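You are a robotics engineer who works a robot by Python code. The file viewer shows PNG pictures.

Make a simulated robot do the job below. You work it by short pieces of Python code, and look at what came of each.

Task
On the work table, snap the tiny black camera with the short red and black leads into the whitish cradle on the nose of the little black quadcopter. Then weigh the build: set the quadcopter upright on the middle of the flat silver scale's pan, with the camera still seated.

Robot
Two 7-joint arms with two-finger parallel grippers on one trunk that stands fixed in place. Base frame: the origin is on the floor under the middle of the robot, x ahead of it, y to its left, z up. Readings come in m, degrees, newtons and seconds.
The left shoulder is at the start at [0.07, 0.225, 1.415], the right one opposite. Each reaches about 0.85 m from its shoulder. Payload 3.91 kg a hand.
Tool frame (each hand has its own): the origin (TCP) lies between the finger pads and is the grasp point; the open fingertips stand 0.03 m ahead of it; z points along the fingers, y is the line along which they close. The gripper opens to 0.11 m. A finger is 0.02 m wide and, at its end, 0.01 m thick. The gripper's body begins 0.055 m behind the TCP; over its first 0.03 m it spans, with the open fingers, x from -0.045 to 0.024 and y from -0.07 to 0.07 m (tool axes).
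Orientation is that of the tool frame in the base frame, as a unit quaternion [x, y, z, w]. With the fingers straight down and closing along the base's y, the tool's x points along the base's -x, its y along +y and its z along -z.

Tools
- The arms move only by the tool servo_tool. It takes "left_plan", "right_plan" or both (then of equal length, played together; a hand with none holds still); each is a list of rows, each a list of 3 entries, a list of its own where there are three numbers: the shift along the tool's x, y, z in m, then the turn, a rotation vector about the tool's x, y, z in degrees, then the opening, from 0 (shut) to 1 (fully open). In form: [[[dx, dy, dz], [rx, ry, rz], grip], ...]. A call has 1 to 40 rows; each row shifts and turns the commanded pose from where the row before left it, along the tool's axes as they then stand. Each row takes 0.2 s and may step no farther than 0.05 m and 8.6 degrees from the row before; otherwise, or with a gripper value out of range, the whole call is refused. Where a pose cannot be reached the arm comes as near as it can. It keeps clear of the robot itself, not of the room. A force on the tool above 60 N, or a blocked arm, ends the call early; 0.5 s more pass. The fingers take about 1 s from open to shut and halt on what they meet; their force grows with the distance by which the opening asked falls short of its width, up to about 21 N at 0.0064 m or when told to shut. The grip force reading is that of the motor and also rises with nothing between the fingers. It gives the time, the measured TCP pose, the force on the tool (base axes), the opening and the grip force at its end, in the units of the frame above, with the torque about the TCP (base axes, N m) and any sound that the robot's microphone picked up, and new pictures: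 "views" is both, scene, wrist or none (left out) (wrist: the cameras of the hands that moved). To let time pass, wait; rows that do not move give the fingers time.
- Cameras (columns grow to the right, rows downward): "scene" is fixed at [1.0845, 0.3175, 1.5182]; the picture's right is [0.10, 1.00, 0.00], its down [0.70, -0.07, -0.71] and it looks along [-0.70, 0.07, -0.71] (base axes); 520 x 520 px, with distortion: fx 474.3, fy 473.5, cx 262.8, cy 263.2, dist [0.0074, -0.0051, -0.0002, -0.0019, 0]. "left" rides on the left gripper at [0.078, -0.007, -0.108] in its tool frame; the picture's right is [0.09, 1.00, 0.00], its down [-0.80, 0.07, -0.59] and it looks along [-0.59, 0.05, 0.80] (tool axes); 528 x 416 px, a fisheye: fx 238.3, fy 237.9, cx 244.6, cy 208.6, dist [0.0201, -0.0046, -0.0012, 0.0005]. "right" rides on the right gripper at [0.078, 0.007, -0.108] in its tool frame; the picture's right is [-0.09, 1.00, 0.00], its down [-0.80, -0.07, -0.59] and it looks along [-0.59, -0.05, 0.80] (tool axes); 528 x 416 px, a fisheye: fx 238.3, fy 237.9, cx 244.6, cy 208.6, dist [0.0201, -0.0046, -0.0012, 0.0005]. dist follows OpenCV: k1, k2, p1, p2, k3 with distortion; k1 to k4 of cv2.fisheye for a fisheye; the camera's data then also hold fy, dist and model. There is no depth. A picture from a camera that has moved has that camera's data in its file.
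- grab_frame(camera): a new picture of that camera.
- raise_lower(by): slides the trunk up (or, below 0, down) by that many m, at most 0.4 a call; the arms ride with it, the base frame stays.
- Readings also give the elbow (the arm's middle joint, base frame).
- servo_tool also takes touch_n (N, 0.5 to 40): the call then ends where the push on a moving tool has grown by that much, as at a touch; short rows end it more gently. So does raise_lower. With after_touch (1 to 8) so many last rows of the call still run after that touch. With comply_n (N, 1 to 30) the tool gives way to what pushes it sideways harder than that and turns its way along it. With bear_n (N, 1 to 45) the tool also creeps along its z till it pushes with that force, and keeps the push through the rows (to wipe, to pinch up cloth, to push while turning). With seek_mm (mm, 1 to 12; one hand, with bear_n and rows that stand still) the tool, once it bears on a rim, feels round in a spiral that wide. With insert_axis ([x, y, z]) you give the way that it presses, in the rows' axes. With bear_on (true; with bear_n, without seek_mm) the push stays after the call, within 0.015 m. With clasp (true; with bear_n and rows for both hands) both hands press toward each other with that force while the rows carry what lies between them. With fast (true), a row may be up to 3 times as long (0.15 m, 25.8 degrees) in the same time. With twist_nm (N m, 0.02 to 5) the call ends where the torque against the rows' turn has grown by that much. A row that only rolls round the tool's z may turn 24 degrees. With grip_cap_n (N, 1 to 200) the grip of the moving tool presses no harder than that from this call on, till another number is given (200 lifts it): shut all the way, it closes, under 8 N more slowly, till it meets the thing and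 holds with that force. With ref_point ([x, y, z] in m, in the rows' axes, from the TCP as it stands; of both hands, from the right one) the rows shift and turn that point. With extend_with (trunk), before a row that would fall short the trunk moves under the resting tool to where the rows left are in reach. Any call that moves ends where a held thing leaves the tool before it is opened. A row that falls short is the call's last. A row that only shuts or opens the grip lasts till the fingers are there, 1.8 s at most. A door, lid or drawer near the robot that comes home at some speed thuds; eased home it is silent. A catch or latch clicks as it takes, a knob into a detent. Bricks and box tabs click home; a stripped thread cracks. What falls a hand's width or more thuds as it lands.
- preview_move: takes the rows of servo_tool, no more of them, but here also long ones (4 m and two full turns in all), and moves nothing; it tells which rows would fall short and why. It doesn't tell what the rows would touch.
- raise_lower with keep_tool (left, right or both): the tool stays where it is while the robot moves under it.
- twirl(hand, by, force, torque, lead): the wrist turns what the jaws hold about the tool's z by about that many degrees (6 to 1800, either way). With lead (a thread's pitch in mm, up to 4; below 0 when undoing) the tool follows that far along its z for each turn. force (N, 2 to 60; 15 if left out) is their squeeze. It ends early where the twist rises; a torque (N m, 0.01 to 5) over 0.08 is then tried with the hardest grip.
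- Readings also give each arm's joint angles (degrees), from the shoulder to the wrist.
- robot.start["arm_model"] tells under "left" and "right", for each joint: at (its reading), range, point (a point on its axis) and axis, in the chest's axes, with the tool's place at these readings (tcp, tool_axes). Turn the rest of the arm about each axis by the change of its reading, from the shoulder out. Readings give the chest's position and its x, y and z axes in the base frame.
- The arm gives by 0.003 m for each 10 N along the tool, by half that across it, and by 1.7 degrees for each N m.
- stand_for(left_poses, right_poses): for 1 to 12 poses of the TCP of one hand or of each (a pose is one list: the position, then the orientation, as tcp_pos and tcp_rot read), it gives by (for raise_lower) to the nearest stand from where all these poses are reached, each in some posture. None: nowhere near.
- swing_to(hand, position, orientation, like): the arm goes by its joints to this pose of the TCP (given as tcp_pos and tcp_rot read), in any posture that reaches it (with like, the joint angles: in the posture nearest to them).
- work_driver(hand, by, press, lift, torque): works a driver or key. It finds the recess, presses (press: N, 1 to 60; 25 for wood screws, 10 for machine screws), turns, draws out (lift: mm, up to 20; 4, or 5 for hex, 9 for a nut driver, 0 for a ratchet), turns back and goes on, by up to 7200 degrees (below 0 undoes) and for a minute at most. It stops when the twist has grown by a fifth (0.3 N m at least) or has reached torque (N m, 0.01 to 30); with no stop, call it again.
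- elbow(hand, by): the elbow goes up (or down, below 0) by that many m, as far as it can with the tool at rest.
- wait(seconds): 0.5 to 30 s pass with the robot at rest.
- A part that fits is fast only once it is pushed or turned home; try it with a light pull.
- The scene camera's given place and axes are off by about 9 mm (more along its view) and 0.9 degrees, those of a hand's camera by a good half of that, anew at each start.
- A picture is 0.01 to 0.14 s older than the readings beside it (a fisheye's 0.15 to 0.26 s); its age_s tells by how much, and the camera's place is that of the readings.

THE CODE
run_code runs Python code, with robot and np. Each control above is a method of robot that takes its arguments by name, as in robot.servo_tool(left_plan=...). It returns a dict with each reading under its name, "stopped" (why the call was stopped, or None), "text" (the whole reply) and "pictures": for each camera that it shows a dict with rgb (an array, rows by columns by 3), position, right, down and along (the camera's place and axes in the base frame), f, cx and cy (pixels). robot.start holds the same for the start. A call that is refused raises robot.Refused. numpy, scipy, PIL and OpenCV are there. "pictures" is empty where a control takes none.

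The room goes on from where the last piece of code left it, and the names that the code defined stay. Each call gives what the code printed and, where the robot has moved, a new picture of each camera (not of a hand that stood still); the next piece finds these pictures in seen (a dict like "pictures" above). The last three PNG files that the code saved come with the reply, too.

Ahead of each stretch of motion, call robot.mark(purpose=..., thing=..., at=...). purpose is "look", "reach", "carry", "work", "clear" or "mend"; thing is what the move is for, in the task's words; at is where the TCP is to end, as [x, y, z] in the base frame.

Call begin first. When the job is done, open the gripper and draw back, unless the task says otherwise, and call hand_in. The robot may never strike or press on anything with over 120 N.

Request:
begin()

```text
The code runs in /workdir/runs/start0.
time: 0.0
left_tcp_pos: [0.3801, 0.4135, 0.9843]
left_tcp_rot: [0.0, 1.0, -0.001, -0.001]
left_contact_force: [0.1, -0.9, -0.6]
left_wrist_torque: [0.01, 0.0, -0.02]
left_finger_gap: 0.1099
left_grip_force: 0.0
left_joint angles: [-2.1, -2.3, 32.6, 106.1, -3.5, -102.9, -29.2]
left_elbow: [0.0773, 0.2236, 1.1133]
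right_tcp_pos: [0.4425, 0.0466, 1.0453]
right_tcp_rot: [0.0, 1.0, -0.001, -0.001]
right_contact_force: [-0.2, 0.2, 0.1]
right_wrist_torque: [0.01, 0.02, 0.02]
right_finger_gap: 0.1099
right_grip_force: 0.0
right_joint angles: [17.1, -7.5, -40.9, 91.3, 16.8, -109.7, 25.3]
right_elbow: [0.1714, -0.1744, 1.1386]
trunk travel left (down, up): [-0.91, 0.03]
chest position: [0.0042, 0.0019, 1.4156]
chest axes: [[1.0, 0.0004, -0.0029], [-0.0004, 1.0, -0.0014], [0.0029, 0.0014, 1.0]]
at 0 s; pictures: scene, right, left
```

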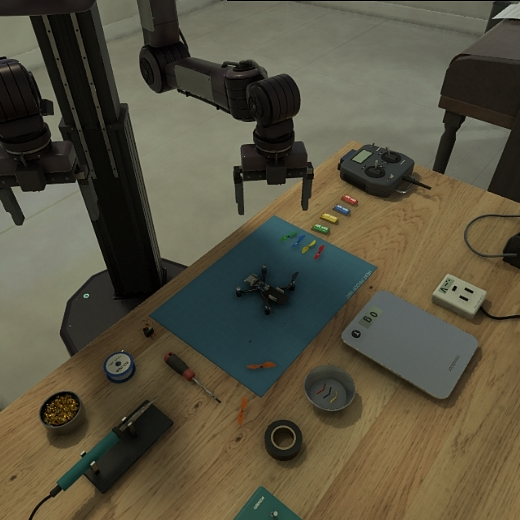

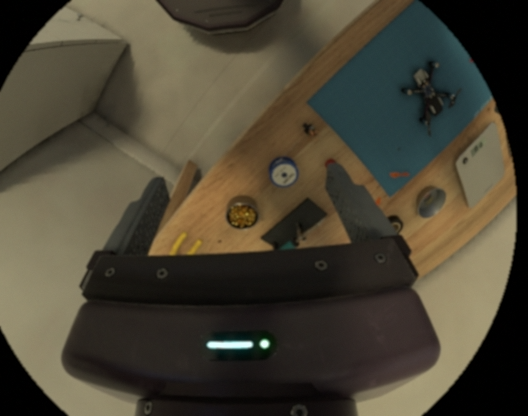

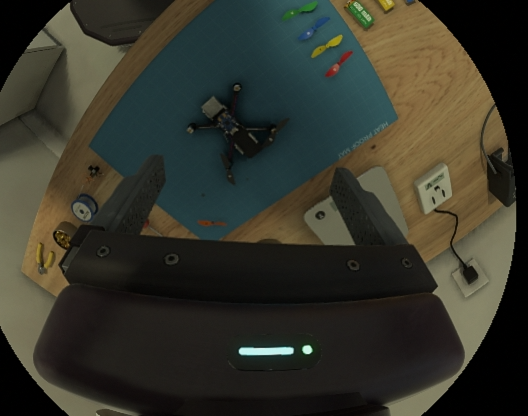

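```python
from PIL import Image
import cv2
print(robot.start.keys())
P=robot.start['pictures']
for k,v in P.items():
    print(k,{a:(b if a!='rgb' else b.shape) for a,b in v.items()})
def crop(p,box,s,name,gam=1.0):
    im=p['rgb'] if isinstance(p,dict) else p
    x0,y0,x1,y1=box
    c=im[y0:y1,x0:x1].astype(np.float32)/255
    c=c**gam
    c=cv2.resize(c,None,fx=s,fy=s,interpolation=cv2.INTER_CUBIC)
    Image.fromarray((np.clip(c,0,1)*255).astype(np.uint8)).save(name)
crop(P['scene'],(120,250,320,380),5,'a.png',0.7)
crop(P['left'],(170,70,300,200),7,'b.png',0.7)
crop(P['right'],(280,50,480,160),5,'c.png',0.7)
print(robot.start['arm_model'])
```

```text
dict_keys(['stopped', 'text', 'time', 'left_tcp_pos', 'left_tcp_rot', 'left_contact_force', 'left_wrist_torque', 'left_finger_gap', 'left_grip_force', 'left_joint angles', 'left_elbow', 'right_tcp_pos', 'right_tcp_rot', 'right_contact_force', 'right_wrist_torque', 'right_finger_gap', 'right_grip_force', 'right_joint angles', 'right_elbow', 'trunk travel left (down, up)', 'chest position', 'chest axes', 'pictures', 'arm_model'])
scene {'position': array([1.0845, 0.3175, 1.5182]), 'right': array([0.0986, 0.9951, 0.    ]), 'down': array([ 0.703 , -0.0697, -0.7077]), 'along': array([-0.7043,  0.0698, -0.7065]), 'f': 474.3, 'cx': 262.8, 'cy': 263.2, 'fy': 473.5, 'dist': array([ 0.0074, -0.0051, -0.0002, -0.0019,  0.    ]), 'model': 'radial', 'age_s': 0.039, 'rgb': (520, 520, 3)}
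right {'position': array([0.3645, 0.0517, 1.1545]), 'right': array([ 8.890e-02,  9.961e-01, -5.000e-04]), 'down': array([ 0.8027, -0.0714,  0.5921]), 'along': array([ 0.5898, -0.053 , -0.8059]), 'f': 238.3, 'cx': 244.6, 'cy': 208.6, 'fy': 237.9, 'dist': array([ 0.0201, -0.0046, -0.0012,  0.0005]), 'model': 'fisheye', 'age_s': 0.172, 'rgb': (416, 528, 3)}
left {'position': array([0.3019, 0.4068, 1.093 ]), 'right': array([-8.710e-02,  9.963e-01, -3.000e-04]), 'down': array([0.8025, 0.0703, 0.5925]), 'along': array([ 0.5903,  0.0513, -0.8055]), 'f': 238.3, 'cx': 244.6, 'cy': 208.6, 'fy': 237.9, 'dist': array([ 0.0201, -0.0046, -0.0012,  0.0005]), 'model': 'fisheye', 'age_s': 0.199, 'rgb': (416, 528, 3)}
{'left': {'at': [-2.13, -2.31, 32.56, 106.05, -3.49, -102.93, -29.2], 'range': [[-66.0, 170.0], [-23.0, 147.0], [-147.0, 147.0], [2.0, 144.0], [-84.0, 84.0], [-115.0, 115.0], [-172.0, 172.0]], 'point': [[0.0659, 0.153, 0.0006], [0.0659, 0.223, 0.0007], [0.0628, 0.2195, -0.0892], [0.0724, 0.2221, -0.2999], [0.3096, 0.3746, -0.2543], [0.3733, 0.4103, -0.2371], [0.3736, 0.4104, -0.2921]], 'axis': [[0.0, -1.0, -0.0014], [0.9994, 0.0001, -0.0342], [0.0342, 0.039, 0.9987], [0.539, -0.8422, 0.0144], [-0.1999, -0.1113, 0.9735], [0.4883, -0.8727, 0.0005], [-0.0047, -0.0021, 1.0]], 'slides': [False, False, False, False, False, False, False], 'tcp': [0.3742, 0.4107, -0.4271], 'tool_axes': [[-1.0, -0.0004, -0.0047], [-0.0004, 1.0, 0.0021], [0.0047, 0.0021, -1.0]]}, 'right': {'at': [17.09, -7.49, -40.94, 91.29, 16.8, -109.73, 25.31], 'range': [[-66.0, 170.0], [-23.0, 147.0], [-147.0, 147.0], [2.0, 144.0], [-84.0, 84.0], [-115.0, 115.0], [-172.0, 172.0]], 'point': [[0.0659, -0.157, 0.0002], [0.0659, -0.227, 0.0001], [0.0923, -0.2152, -0.0851], [0.168, -0.1745, -0.2778], [0.3706, 0.0126, -0.2032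], [0.4343, 0.0427, -0.1775], [0.4346, 0.0428, -0.2325]], 'axis': [[0.0, -1.0, -0.0014], [-0.955, 0.0004, -0.2966], [0.2941, 0.1318, -0.9466], [0.655, -0.749, 0.0993], [0.3097, 0.1463, -0.9395], [0.4279, -0.9038, 0.0003], [0.0048, 0.0019, -1.0]], 'slides': [False, False, False, False, False, False, False], 'tcp': [0.4352, 0.0431, -0.3675], 'tool_axes': [[-1.0, -0.0004, -0.0048], [-0.0004, 1.0, 0.0019], [0.0048, 0.0019, -1.0]]}}
at 0 s; pictures: a.png, b.png, c.png
```

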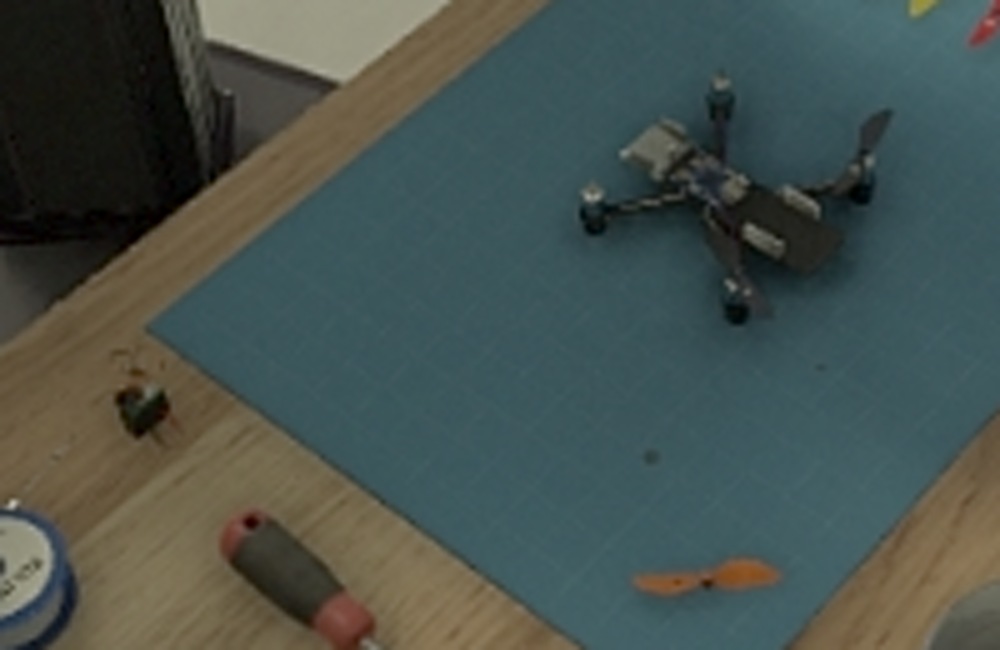

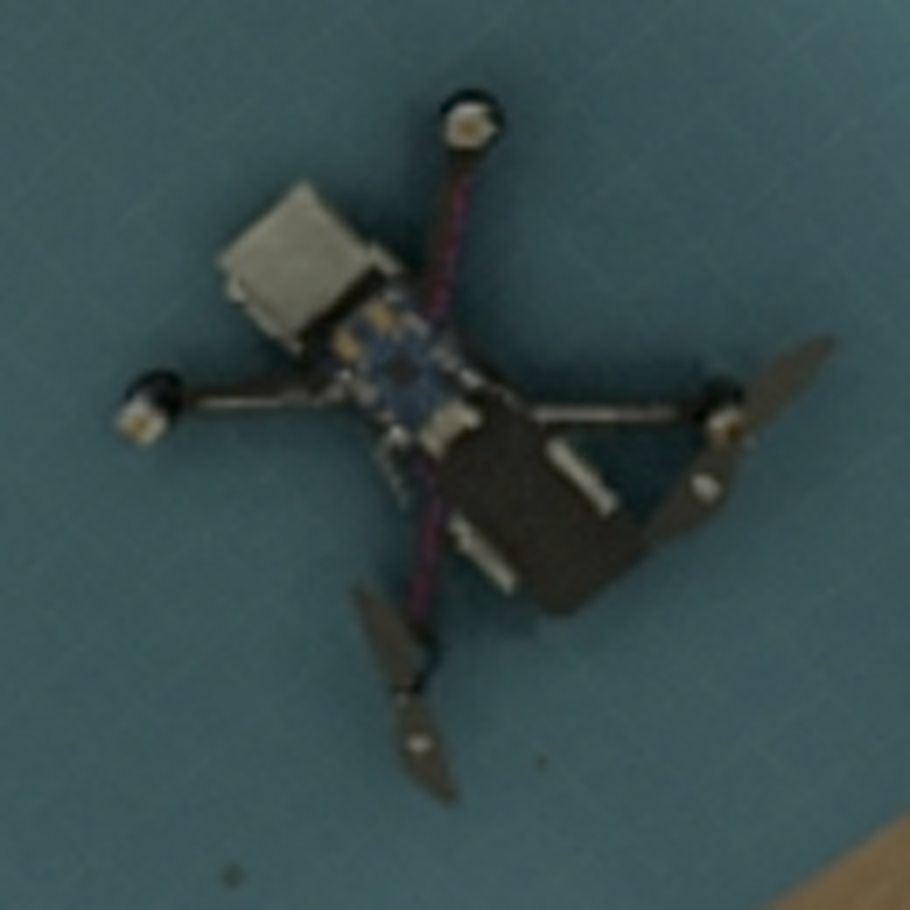

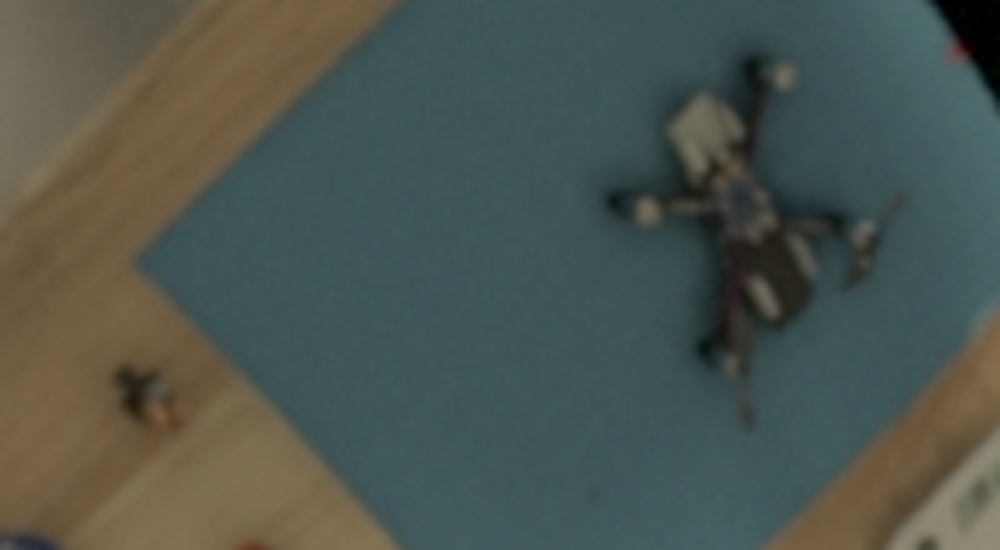

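```python
from scipy.spatial.transform import Rotation as R
from scipy.optimize import least_squares
def ray(p,u,v):
    K=np.array([[p['f'],0,p['cx']],[0,p['fy'],p['cy']],[0,0,1.]])
    pt=np.array([[[u,v]]],float)
    if p['model']=='fisheye': n=cv2.fisheye.undistortPoints(pt,K,np.array(p['dist'],float))[0,0]
    else: n=cv2.undistortPoints(pt,K,np.array(p['dist'],float))[0,0]
    d=n[0]*np.array(p['right'])+n[1]*np.array(p['down'])+np.array(p['along'])
    return np.array(p['position'],float),d/np.linalg.norm(d)
def proj(p,X):
    X=np.atleast_2d(np.array(X,float))-np.array(p['position'])
    c=np.stack([X@p['right'],X@p['down'],X@p['along']],1)
    k=p['dist']
    if p['model']=='fisheye':
        r=np.hypot(c[:,0],c[:,1]); th=np.arctan2(r,c[:,2])
        td=th*(1+k[0]*th**2+k[1]*th**4+k[2]*th**6+k[3]*th**8)
        x=c[:,0]/np.maximum(r,1e-12)*td;y=c[:,1]/np.maximum(r,1e-12)*td
    else:
        a=c[:,0]/c[:,2];b=c[:,1]/c[:,2];r2=a*a+b*b
        g=1+k[0]*r2+k[1]*r2**2+k[4]*r2**3
        x=a*g+2*k[2]*a*b+k[3]*(r2+2*a*a);y=b*g+k[2]*(r2+2*b*b)+2*k[3]*a*b
    return np.stack([x*p['f']+p['cx'],y*p['fy']+p['cy']],1)
def onz(p,u,v,z):
    o,d=ray(p,u,v);return o+d*(z-o[2])/d[2]
def tri(obs):
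    A=np.zeros((3,3));b=np.zeros(3)
    for p,u,v in obs:
        o,d=ray(p,u,v);M=np.eye(3)-np.outer(d,d);A+=M;b+=M@o
    X=np.linalg.solve(A,b)
    return X,[np.round(proj(p,X)[0]-[u,v],1) for p,u,v in obs]
def avg(cam,n=8):
    fr=[robot.grab_frame(camera=cam)['pictures'][cam] for i in range(n)]
    p=dict(fr[-1]);p['rgb']=np.mean([f['rgb'].astype(np.float32) for f in fr],0)
    return p
S0=avg('scene');L0=avg('left');R0=avg('right')
crop(S0,(130,305,180,355),18,'a.png',0.6)
crop(L0,(70,140,120,190),18,'b.png',0.6)
crop(S0,(225,250,315,330),11,'c.png',0.6)
```

```text
at 0 s; pictures: a.png, b.png, c.png
```

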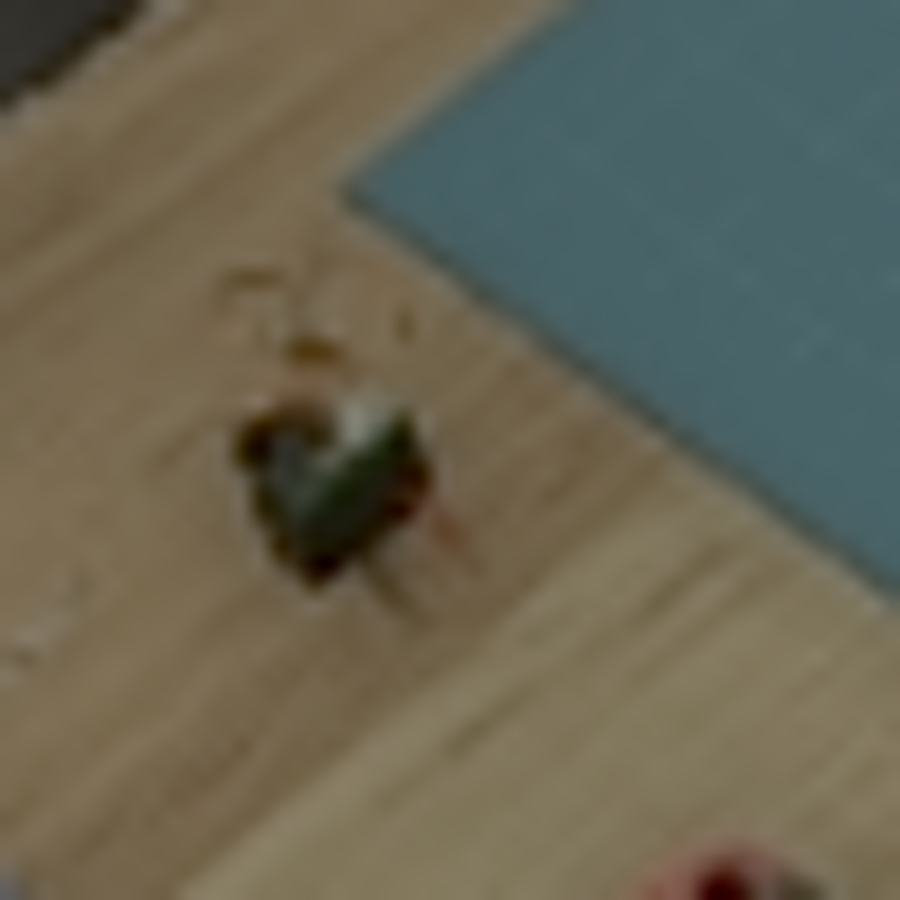

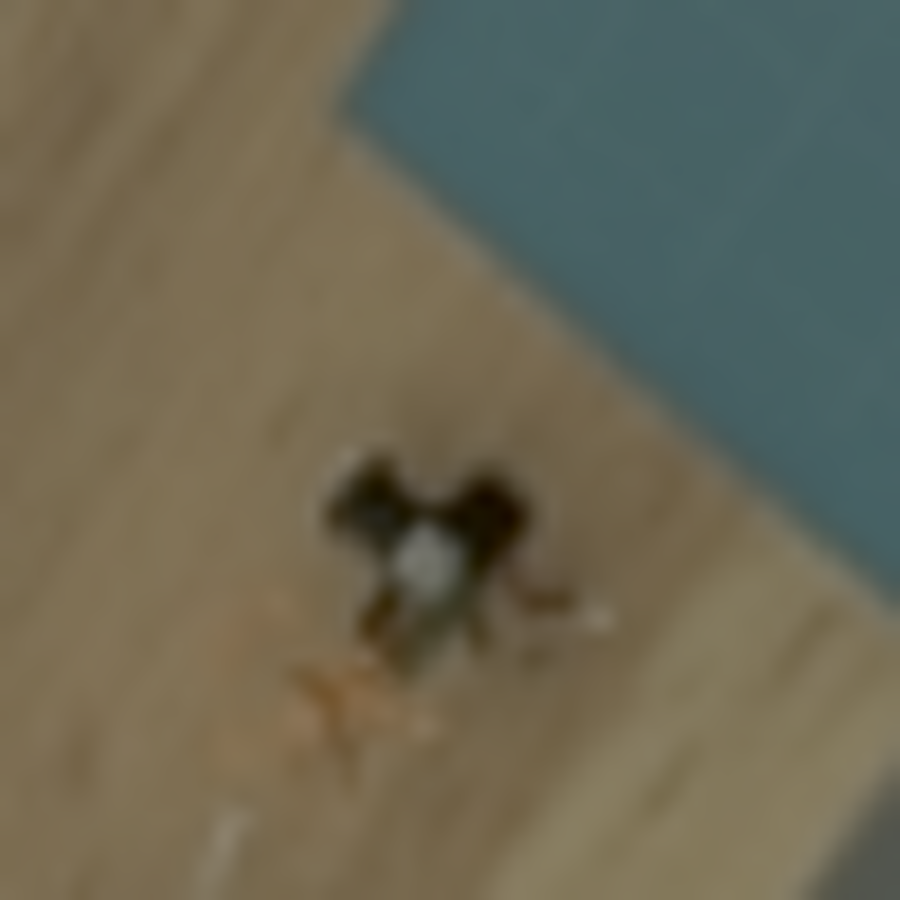

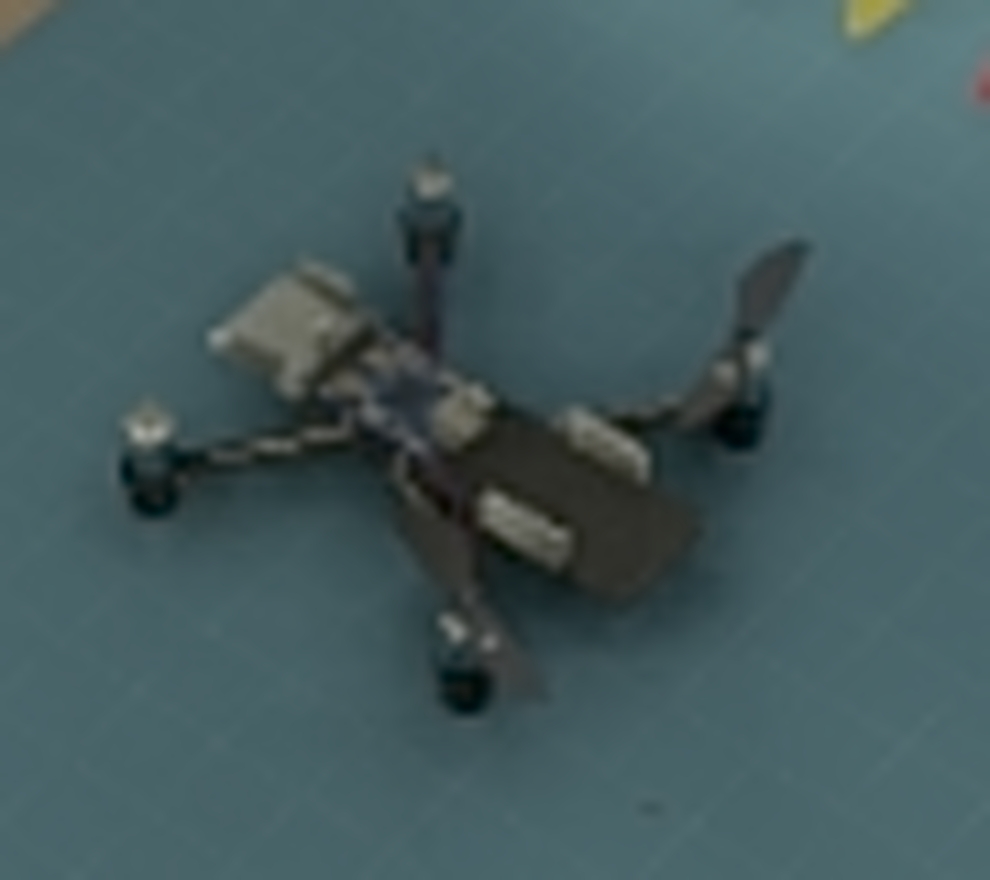

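```python
feats={'matc':[(148.7,315.1),(88.4,145.5),(306.5,102.1)],
'm1':[(263.8,266.0),(236.4,87.4),(435.9,64.5)],
'm2':[(238.0,288.4),(189.8,129.8),(408.9,91.7)],
'spot':[(249.9,341),(202.6,194.5),(398.5,148.5)]}
for k,v in feats.items():
    print(k,tri([(p,*uv) for p,uv in zip((S0,L0,R0),v)]))
    print('   LR',tri([(p,*uv) for p,uv in zip((L0,R0),v[1:])]))
crop(S0,(0,130,520,520),2.5,'a.png',0.7)
crop(L0,(0,0,528,300),2.5,'b.png',0.7)
crop(R0,(150,0,528,300),3,'c.png',0.7)
```

```text
matc (array([0.44481698, 0.14659439, 0.74918426]), [array([ 1.3, -0.5]), array([0.1, 1.5]), array([-1.7, -1. ])])
   LR (array([0.44371522, 0.14852446, 0.75127422]), [array([0.3, 1.4]), array([-0.4, -1.4])])
m1 (array([0.34852019, 0.39690099, 0.77157241]), [array([ 1.9, -0.3]), array([-2.4,  3.4]), array([-0.8, -2.6])])
   LR (array([0.34856552, 0.40037544, 0.76919069]), [array([0.3, 3.3]), array([-0.3, -2.4])])
m2 (array([0.41056437, 0.33590759, 0.77223013]), [array([ 2. , -0.2]), array([-2. ,  2.4]), array([-1.1, -1.9])])
   LR (array([0.41081667, 0.33886622, 0.77066234]), [array([0.3, 2.3]), array([-0.4, -1.8])])
spot (array([0.53288657, 0.35034753, 0.74988695]), [array([1.8, 0.1]), array([-1.8,  1.5]), array([-0.4, -1.5])])
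   LR (array([0.53508386, 0.35337624, 0.74613958]), [array([0.2, 1.5]), array([-0.4, -1.2])])
at 0 s; pictures: a.png, b.png, c.png
```

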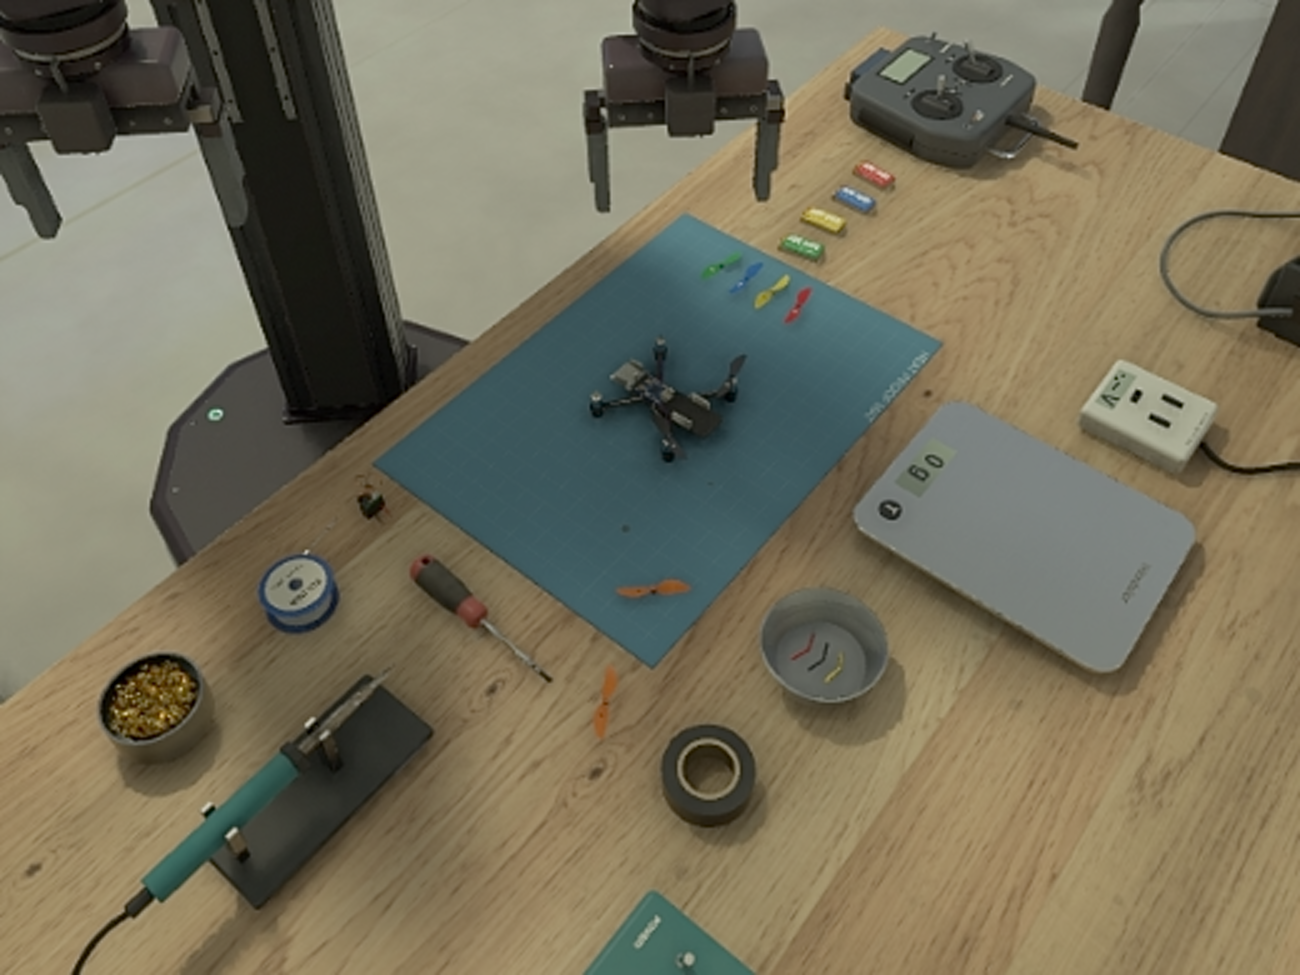

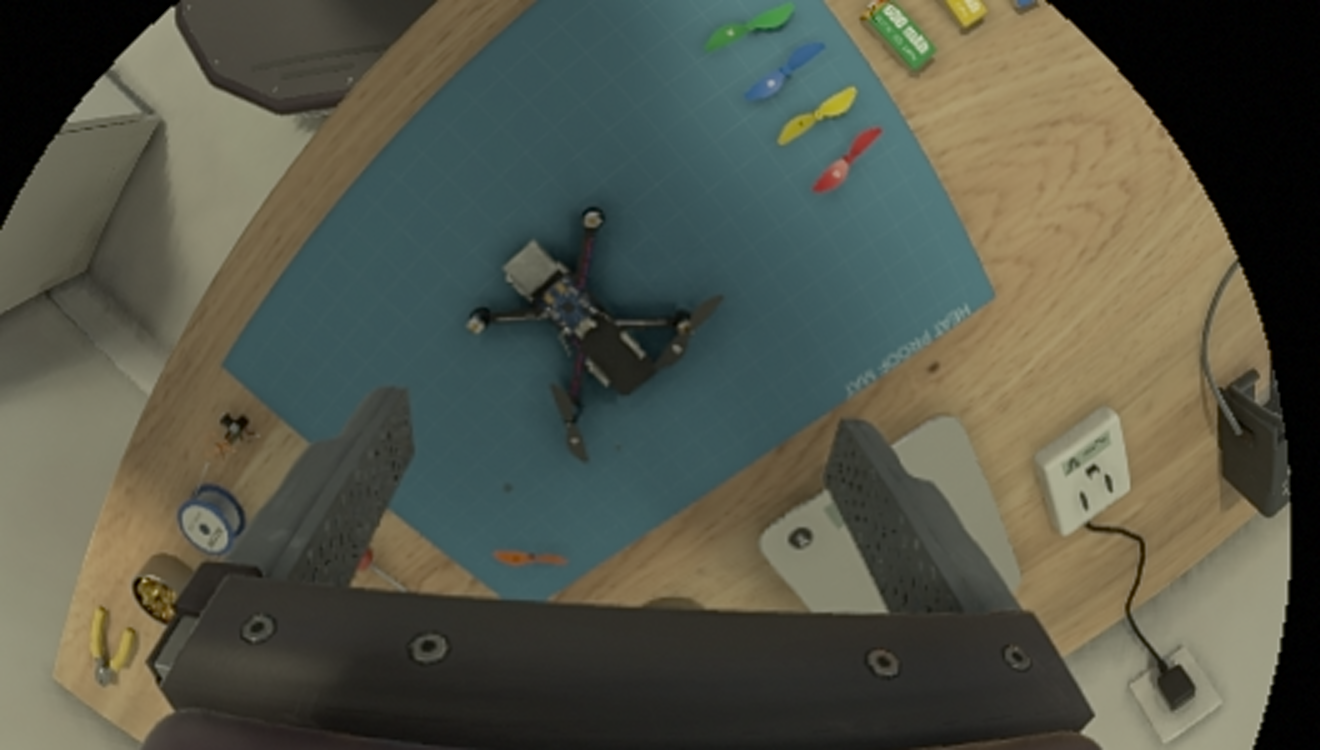

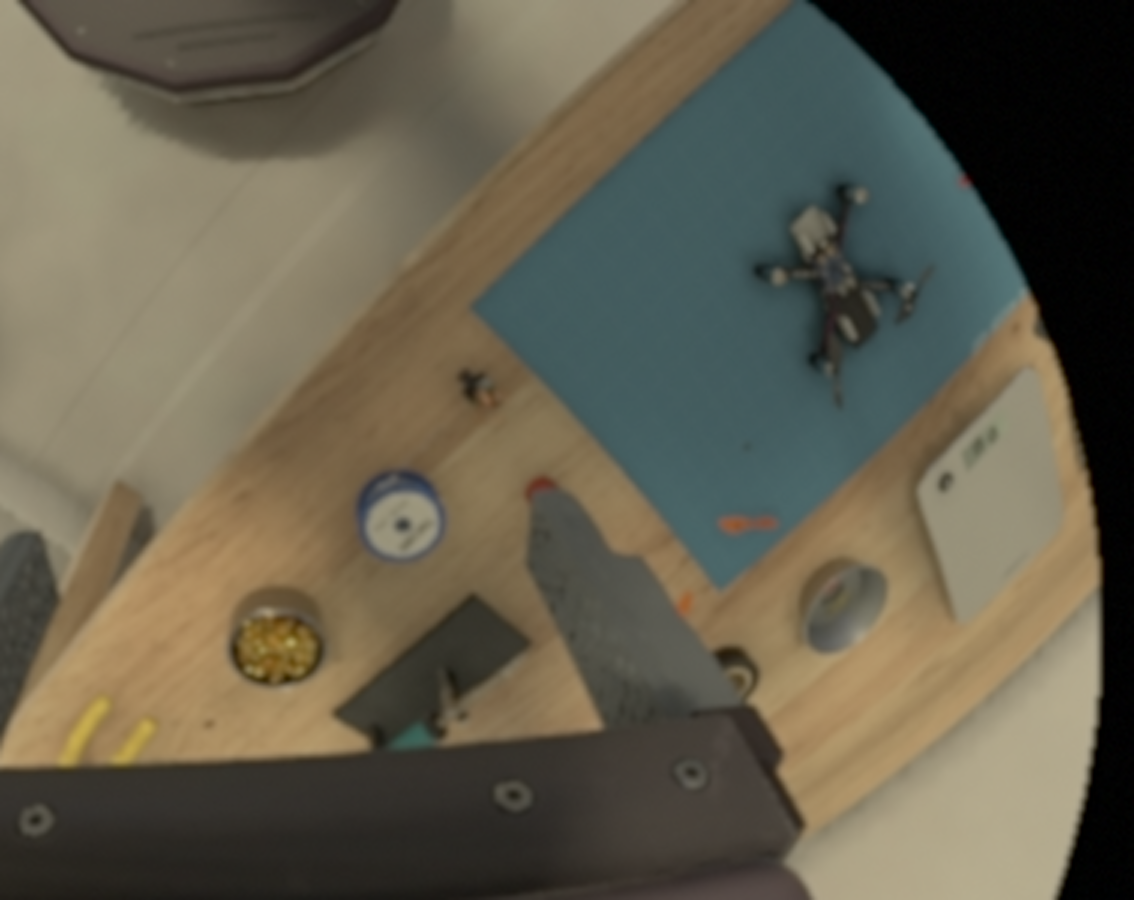

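```python
def crop(p,box,s,name=None,gam=1.0,gain=1.0,interp=cv2.INTER_LANCZOS4):
    im=p['rgb'] if isinstance(p,dict) else p
    x0,y0,x1,y1=[int(round(b)) for b in box]
    c=im[y0:y1,x0:x1].astype(np.float32)/255*gain
    c=c**gam
    c=cv2.resize(c,None,fx=s,fy=s,interpolation=interp)
    c=(np.clip(c,0,1)*255).astype(np.uint8)
    if name: Image.fromarray(c).save(name)
    return c
crop(L0,(192,88,240,136),20,'a.png',0.8,1.5)
crop(R0,(405,60,445,100),22,'b.png',0.8,1.5)
def Rdown(yaw): return R.from_euler('z',yaw,degrees=True)*R.from_quat([0,1,0,0])
print(tri([(S0,148,332),(L0,93.5,170),(R0,309,129.5)]))
for uv in [(341,336),(385,287),(482,343),(445,402)]: print(onz(S0,*uv,0.765))
poses=[[0.478,0.143,0.785,*Rdown(45).as_quat()],[0.37,0.355,0.79,*Rdown(45).as_quat()],[0.42,0.41,0.78,*Rdown(45).as_quat()],[0.52,0.67,0.80,*Rdown(45).as_quat()]]
print(robot.stand_for(left_poses=poses))
```

```text
(array([0.49223786, 0.14961027, 0.7543335 ]), [array([ 1.4, -0.6]), array([0.3, 2.2]), array([-2. , -1.6])])
[0.54880237 0.52377497 0.765     ]
[0.43136764 0.64526696 0.765     ]
[0.59189125 0.7904341  0.765     ]
[0.70523428 0.67358932 0.765     ]
{'stopped': None, 'text': 'by: None', 'by': None, 'pictures': {}}
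at 0 s; pictures: scene, a.png, b.png
```

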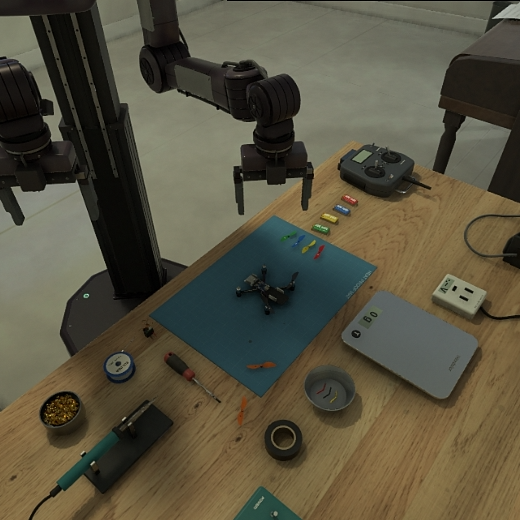

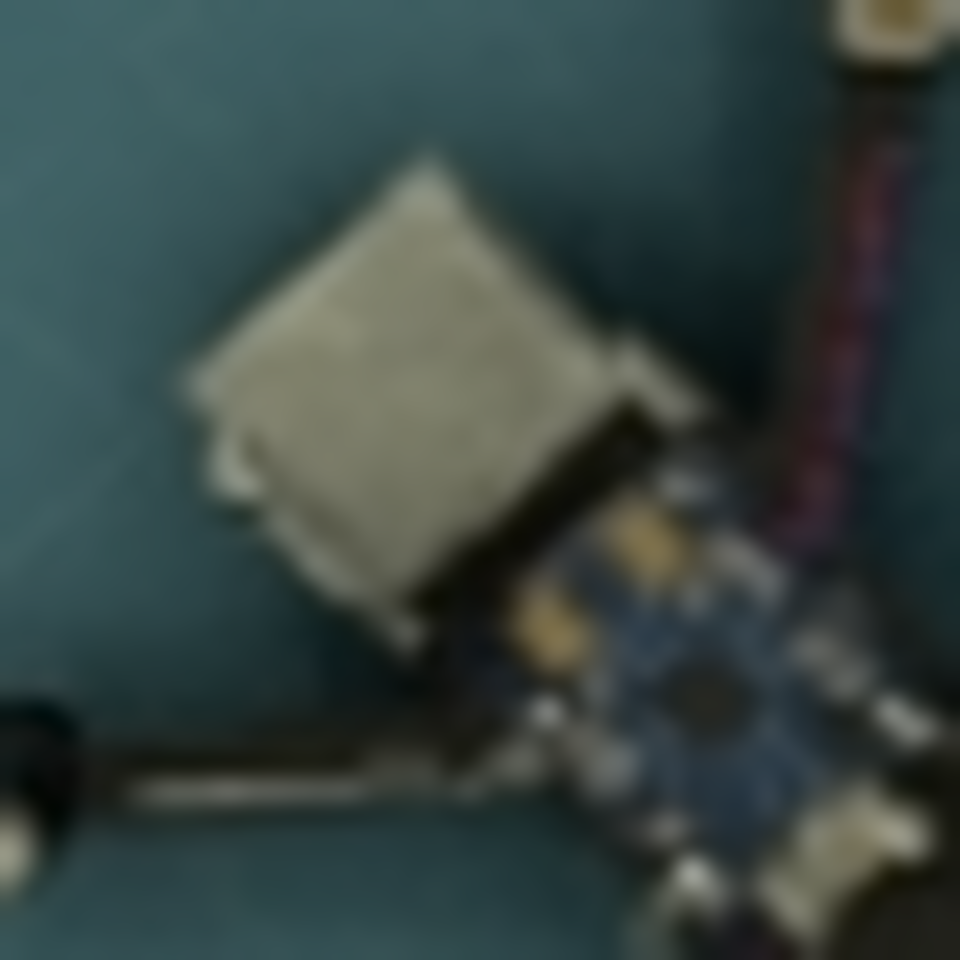

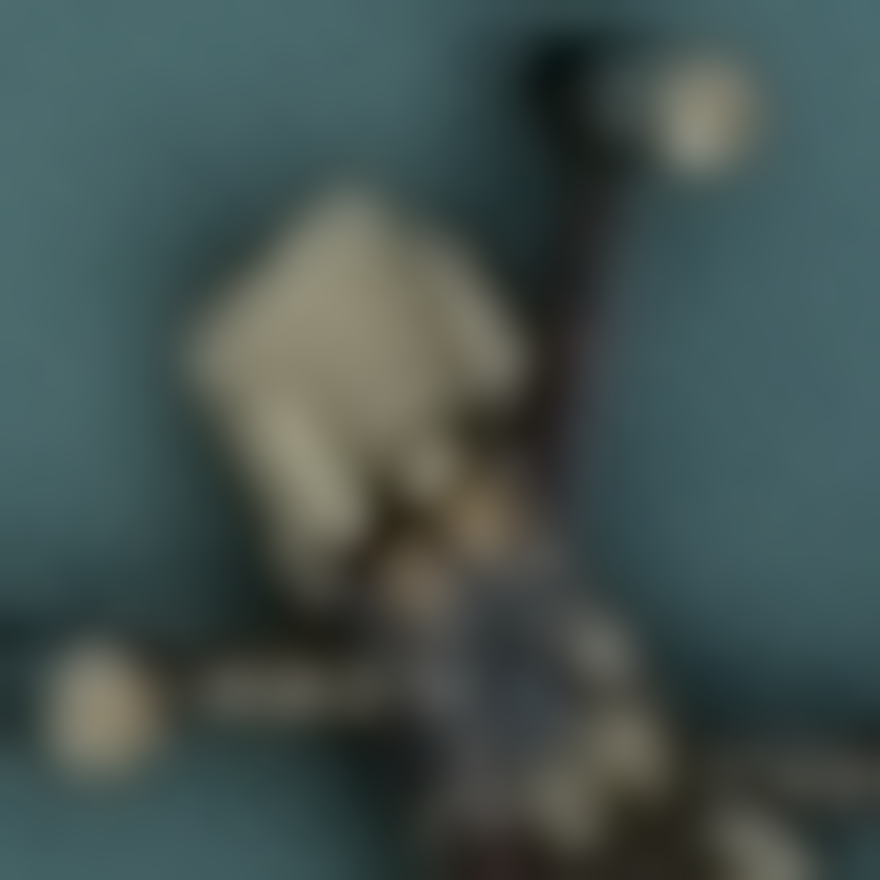

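```python
def Rt(yaw,tilt=0):
    # tilt>0: fingers point outward (along heading yaw)
    return R.from_euler('z',yaw,degrees=True)*R.from_euler('y',-tilt,degrees=True)*R.from_quat([0,1,0,0])
print(Rt(45,20).as_matrix().round(2))
def sf(ps,hand='left'):
    return robot.stand_for(**{hand+'_poses':[[*map(float,p),*map(float,r.as_quat())] for p,r in ps]})['by']
A=([0.492,0.150,0.785],Rt(45));B=([0.37,0.355,0.79],Rt(45))
print(sf([A]),sf([B]),sf([A,B]))
print('right',sf([A],'right'),sf([B],'right'),sf([A,B],'right'))
for t in (0,10,15,20,25,30,40):
    r=Rt(45,t);z=r.as_matrix()[:,2]
    C=(np.array([0.572,0.662,0.775])-0.025*z,r);D=(np.array([0.41,0.40,0.755])-0.025*z,r)
    print(t,sf([C]),sf([A,B,C,D]))
```

```text
[[-0.66 -0.71  0.24]
 [-0.66  0.71  0.24]
 [-0.34 -0.   -0.94]]
-0.2 -0.1 -0.2
right None None None
0 None None
10 None None
15 -0.4 None
20 -0.4 None
25 -0.4 -0.2
30 -0.4 -0.2
40 -0.4 -0.2
at 0 s; pictures: scene
```

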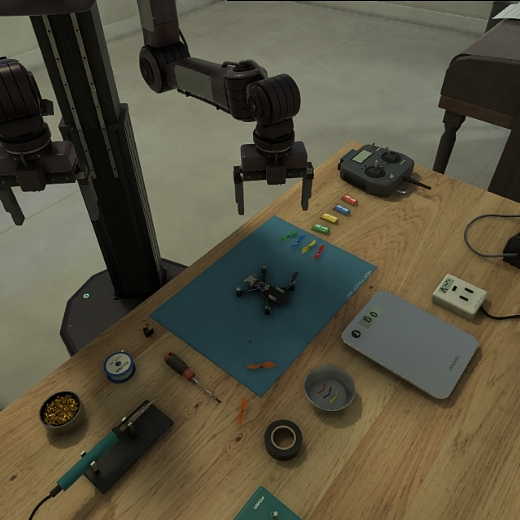

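```python
from scipy.spatial.transform import Slerp
AM=robot.start['arm_model']
def fk(h,q):
    m=AM[h];Rr=np.eye(3);t=np.zeros(3);pts=[]
    for i in range(7):
        a=np.array(m['axis'][i]);a/=np.linalg.norm(a);p=np.array(m['point'][i])
        pts.append(Rr@p+t)
        Ri=R.from_rotvec(a*np.radians(q[i]-m['at'][i])).as_matrix()
        t=t+Rr@(p-Ri@p);Rr=Rr@Ri
    return Rr@np.array(m['tcp'])+t,Rr@np.array(m['tool_axes']).T,pts
CH=np.array(robot.start['chest position']);CA=np.array(robot.start['chest axes']).T
def ik(h,p,r,dz,q0=None):
    m=AM[h];q0=np.array(m['at'] if q0 is None else q0,float);rg=np.array(m['range'])
    def f(q):
        t,Rr,_=fk(h,q);t=CA@t+CH+[0,0,dz]
        return np.r_[(t-p)*1000,np.degrees(R.from_matrix(CA@Rr@r.as_matrix().T).as_rotvec())*3,(q-q0)*0.003]
    s=least_squares(f,np.clip(q0,rg[:,0]+1,rg[:,1]-1),bounds=(rg[:,0],rg[:,1]))
    return s.x.round(0),round(np.linalg.norm(s.fun[:6]),1),(CA@fk(h,s.x)[2][3]+CH+[0,0,dz]).round(3)
for dz in (-0.15,-0.2,-0.25,-0.3):
    print(dz,ik('left',np.array(A[0]),A[1],dz),ik('left',np.array(B[0]),B[1],dz))
    for t in (15,20,25,30):
        r=Rt(45,t);z=r.as_matrix()[:,2]
        print('    ',t,ik('left',np.array([0.572,0.662,0.775])-0.025*z,r,dz))
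cur={h:[np.array(robot.start[h+'_tcp_pos']),R.from_quat(robot.start[h+'_tcp_rot']),1.0] for h in('left','right')}
def rows_from(h,poses):
    p,r,g=cur[h];out=[]
    for P_,R_,G_ in poses:
        out.append([[float(x) for x in r.inv().apply(np.array(P_)-p)],[float(x) for x in np.degrees((r.inv()*R_).as_rotvec())],float(G_)])
        p,r=np.array(P_),R_
    return out
def line(h,P_,R_=None,G_=None,n=None,v=0.03,w=6,start=None,ease=True):
    p,r,g=start or cur[h];P_=np.array(P_,float);R_=r if R_ is None else R_;G_=g if G_ is None else G_
    if n is None: n=int(max(2,np.ceil(np.linalg.norm(P_-p)/v*1.3),np.ceil(np.degrees((r.inv()*R_).magnitude())/w*1.3)))
    sl=Slerp([0,1],R.concatenate([r,R_]));out=[]
    for i in range(1,n+1):
        s=i/n
        if ease: s=0.4*s+0.6*(3*s*s-2*s**3)
        s=min(s,1.0)
        out.append((p+(P_-p)*s,sl(s),g+(G_-g)*s))
    return out
lp=line('left',[0.385,0.365,0.984],Rt(43),0.6,n=11);rp=line('right',[0.38,-0.20,1.045],None,None,n=11)
print(robot.preview_move(left_plan=rows_from('left',lp),right_plan=rows_from('right',rp))['text'])
print(onz(S0,0,412,0.75),onz(S0,352,141,0.75),onz(R0,150,243,0.75))
```

```text
-0.15 (array([ 11.,  -1., -17.,  82.,  31., -94.,  31.]), np.float64(0.0), array([0.146, 0.212, 0.975])) (array([-10.,  -1.,  18., 105.,  19., -95.,   9.]), np.float64(0.0), array([0.038, 0.224, 0.967]))
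     15 (array([ 54.,  35.,  21.,   7.,  -0., -51.,   5.]), np.float64(8.7), array([0.276, 0.402, 1.138]))
     20 (array([ 48.,  32.,  27.,  16.,   5., -51.,   0.]), np.float64(0.0), array([0.268, 0.39 , 1.111]))
     25 (array([ 39.,  26.,  33.,  31.,   8., -51.,  -4.]), np.float64(0.0), array([0.251, 0.367, 1.072]))
     30 (array([ 35.,  23.,  36.,  38.,   9., -48.,  -6.]), np.float64(0.0), array([0.238, 0.351, 1.051]))
-0.2 (array([  12.,    2.,  -18.,   90.,   24., -102.,   38.]), np.float64(0.0), array([0.149, 0.227, 0.926])) (array([ -10.,    0.,   18.,  112.,   15., -104.,   13.]), np.float64(0.0), array([0.039, 0.234, 0.917]))
     15 (array([ 49.,  32.,  27.,  25.,   6., -65.,  -2.]), np.float64(0.0), array([0.27 , 0.39 , 1.063]))
     20 (array([ 41.,  27.,  31.,  37.,   9., -64.,  -4.]), np.float64(0.0), array([0.255, 0.372, 1.03 ]))
     25 (array([ 36.,  24.,  34.,  45.,  10., -62.,  -6.]), np.float64(0.0), array([0.243, 0.358, 1.009]))
     30 (array([ 32.,  21.,  36.,  50.,  10., -58.,  -7.]), np.float64(0.0), array([0.232, 0.344, 0.992]))
-0.25 (array([  13.,    2.,  -17.,   96.,   19., -110.,   43.]), np.float64(0.0), array([0.158, 0.232, 0.878])) (array([  -8.,    2.,   19.,  118.,   11., -112.,   16.]), np.float64(0.0), array([0.049, 0.24 , 0.866]))
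     15 (array([ 46.,  30.,  27.,  38.,   9., -75.,  -4.]), np.float64(0.0), array([0.264, 0.384, 1.   ]))
     20 (array([ 40.,  27.,  30.,  47.,  10., -73.,  -5.]), np.float64(0.0), array([0.252, 0.371, 0.976]))
     25 (array([ 36.,  24.,  32.,  53.,  11., -70.,  -6.]), np.float64(0.0), array([0.24 , 0.358, 0.957]))
     30 (array([ 32.,  22.,  34.,  59.,  12., -66.,  -7.]), np.float64(0.0), array([0.23 , 0.345, 0.941]))
-0.3 (array([  14.,   -2.,  -10.,  102.,   -0., -115.,   55.]), np.float64(5.1), array([0.162, 0.209, 0.83 ])) (array([  -5.,   -2.,   23.,  125.,   -0., -115.,   22.]), np.float64(13.9), array([0.06 , 0.221, 0.815]))
     15 (array([ 46.,  31.,  26.,  45.,   9., -83.,  -4.]), np.float64(0.0), array([0.264, 0.386, 0.951]))
     20 (array([ 41.,  28.,  28.,  53.,  11., -81.,  -5.]), np.float64(0.0), array([0.252, 0.375, 0.93 ]))
     25 (array([ 36.,  26.,  30.,  59.,  12., -77.,  -6.]), np.float64(0.0), array([0.242, 0.364, 0.911]))
     30 (array([ 33.,  23.,  32.,  64.,  12., -73.,  -7.]), np.float64(0.0), array([0.231, 0.352, 0.896]))
left hand would fall short: row 4, 5, 6, 7, 8, 9 (row 4: the arm would meet the robot's body; short by 0.005 m and 5.0 degrees; another posture of the arm reaches the last pose; with extend_with the robot looks for a place from which the rows are in reach)
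[ 0.63869863 -0.09668495  0.75      ] [-0.18701957  0.72089957  0.75      ] [ 0.74664455 -0.22162909  0.75      ]
at 0 s; pictures: scene
```

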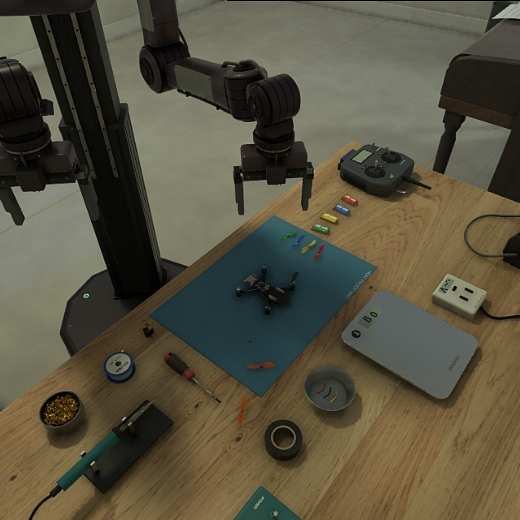

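```python
for dz in (0,-0.05,-0.08,-0.1):
    print(dz,ik('left',np.array(A[0]),A[1],dz),ik('left',np.array(B[0]),B[1],dz),ik('left',np.array([0.385,0.36,0.83]),B[1],dz))
for uv in [(213,95.3),(200.6,106.8),(212,117.3),(222.6,106.5)]: print(onz(L0,*uv,0.758))
for uv in [(236.4,87.4),(189.8,129.8),(273.3,130.3),(228,167)]: print(onz(L0,*uv,0.772))
lp=line('left',[0.39,0.36,0.905],Rt(43),0.6,n=12);rp=line('right',[0.38,-0.19,1.045],None,None,n=12)
print(robot.preview_move(left_plan=rows_from('left',lp),right_plan=rows_from('right',rp))['text'])
```

```text
0 (array([ 19., -14.,   5.,  46.,  32., -61.,  17.]), np.float64(0.0), array([0.186, 0.154, 1.147])) (array([ -1.,  -8.,  28.,  75.,  20., -70.,  -2.]), np.float64(0.0), array([0.084, 0.191, 1.117])) (array([ -1.,  -6.,  24.,  82.,  22., -77.,  -0.]), np.float64(0.0), array([0.081, 0.202, 1.116]))
-0.05 (array([ 14., -12.,  -3.,  60.,  37., -72.,  16.]), np.float64(0.0), array([0.162, 0.162, 1.087])) (array([ -5.,  -7.,  23.,  87.,  22., -79.,  -0.]), np.float64(0.0), array([0.063, 0.197, 1.066])) (array([ -5.,  -3.,  20.,  92.,  22., -86.,   3.]), np.float64(0.0), array([0.063, 0.214, 1.065]))
-0.08 (array([ 13.,  -9.,  -9.,  68.,  38., -79.,  19.]), np.float64(0.0), array([0.153, 0.176, 1.051])) (array([ -7.,  -5.,  21.,  93.,  22., -84.,   2.]), np.float64(0.0), array([0.052, 0.205, 1.036])) (array([ -6.,  -2.,  18.,  97.,  21., -91.,   6.]), np.float64(0.0), array([0.056, 0.222, 1.035]))
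-0.1 (array([ 12.,  -6., -12.,  72.,  37., -84.,  22.]), np.float64(0.0), array([0.149, 0.187, 1.028])) (array([ -8.,  -4.,  19.,  96.,  22., -87.,   4.]), np.float64(0.0), array([0.046, 0.211, 1.016])) (array([ -7.,  -1.,  18., 100.,  19., -94.,   8.]), np.float64(0.0), array([0.054, 0.227, 1.016]))
[0.35867509 0.36813682 0.758     ]
[0.37609468 0.35128169 0.758     ]
[0.39091678 0.36801544 0.758     ]
[0.37411401 0.38227144 0.758     ]
[0.34366879 0.39968382 0.772     ]
[0.40691053 0.33868929 0.772     ]
[0.39886004 0.4552045  0.772     ]
[0.46218972 0.39575702 0.772     ]
every row is in reach
at 0 s; pictures: scene
```

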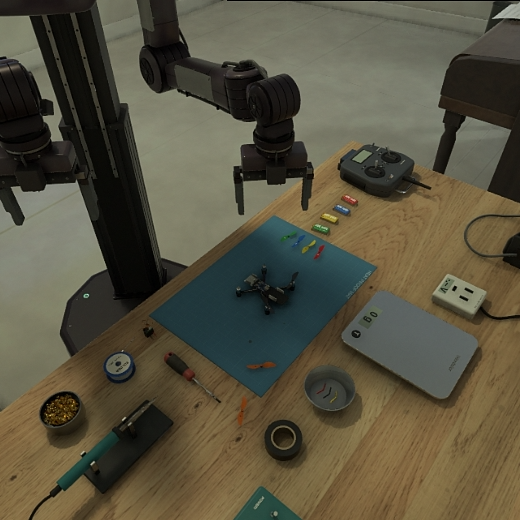

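```python
last={}
def show(r,h='left'):
    print({k.replace(h+'_',''):v for k,v in r.items() if k.startswith(h) or k in('stopped','time')})
    for l in r['text'].split('\n'):
        if not l.startswith(('left_','right_','time','chest','trunk')): print('  >',l)
    last.update(r)
def go(poses,h='left',**kw):
    r=robot.servo_tool(**{h+'_plan':rows_from(h,poses)},**kw)
    cur[h]=[np.array(poses[-1][0]),poses[-1][1],poses[-1][2]]
    show(r,h);return r
V={}
def snap(name,n=8,h='left'):
    p=avg(h,n);p['tcp']=np.array(last[h+'_tcp_pos']);p['rot']=R.from_quat(last[h+'_tcp_rot']);p['gap']=last[h+'_finger_gap'];V[name]=p;return p
L0['tcp']=np.array(robot.start['left_tcp_pos']);L0['rot']=R.from_quat(robot.start['left_tcp_rot']);L0['gap']=0.1099;V['L0']=L0
lp=line('left',[0.39,0.355,0.905],Rt(45),0.5,n=12);rp=line('right',[0.38,-0.19,1.045],None,None,n=12)
robot.mark(purpose='reach',thing='tiny black camera',at=[0.39,0.355,0.825])
r=robot.servo_tool(left_plan=rows_from('left',lp),right_plan=rows_from('right',rp))
cur['left']=list(lp[-1]);cur['right']=list(rp[-1]);show(r);show(r,'right')
L1=snap('L1')
if r['stopped'] is None:
    r=robot.raise_lower(by=-0.08);show(r)
    cur['left'][0]=cur['left'][0]+[0,0,-0.08];cur['right'][0]=cur['right'][0]+[0,0,-0.08]
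    L2=snap('L2')
    u,v=proj(L2,[0.39,0.385,0.76])[0]
    crop(L2,(u-100,v-80,u+100,v+100),5,'a.png',0.8,1.4)
    u,v=proj(L2,[0.378,0.37,0.76])[0];print(u,v)
    crop(L2,(u-35,v-35,u+35,v+35),14,'b.png',0.8,1.4)
```

```text
{'stopped': "stopped in row 3 (right hand): the arm was blocked (arm near the robot's body); the commanded pose is now the measured one", 'time': 1.3, 'tcp_pos': [0.3819, 0.4125, 0.9796], 'tcp_rot': [-0.02, 1.0, -0.003, -0.002], 'contact_force': [0.2, -0.1, 0.1], 'wrist_torque': [0.01, -0.02, 0.02], 'finger_gap': 0.1039, 'grip_force': 0.1, 'joint angles': [-3.1, -0.5, 29.3, 105.3, 5.6, -102.6, -32.5], 'elbow': [0.0713, 0.2313, 1.1158], "left joints allow a turn about the tool's z of": [180.0, 0.0]}
  > left joints allow a turn about the tool's z of: [180.0, 0.0]
  > right joints allow a turn about the tool's z of: [170.0, 0.0]
  > stops so far: 1
  > stopped in row 3 (right hand): the arm was blocked (arm near the robot's body); the commanded pose is now the measured one
{'stopped': "stopped in row 3 (right hand): the arm was blocked (arm near the robot's body); the commanded pose is now the measured one", 'time': 1.3, 'tcp_pos': [0.44, 0.0368, 1.0441], 'tcp_rot': [0.0, 1.0, -0.002, -0.001], 'contact_force': [0.2, 0.5, -1.2], 'wrist_torque': [0.02, -0.04, 0.0], 'finger_gap': 0.1099, 'grip_force': 0.1, 'joint angles': [16.2, -6.3, -40.4, 93.1, 16.6, -110.3, 24.8], 'elbow': [0.1665, -0.1785, 1.1329], "right joints allow a turn about the tool's z of": [170.0, 0.0]}
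  > left joints allow a turn about the tool's z of: [180.0, 0.0]
  > right joints allow a turn about the tool's z of: [170.0, 0.0]
  > stops so far: 1
  > stopped in row 3 (right hand): the arm was blocked (arm near the robot's body); the commanded pose is now the measured one
at 1 s; pictures: scene, right, left
```

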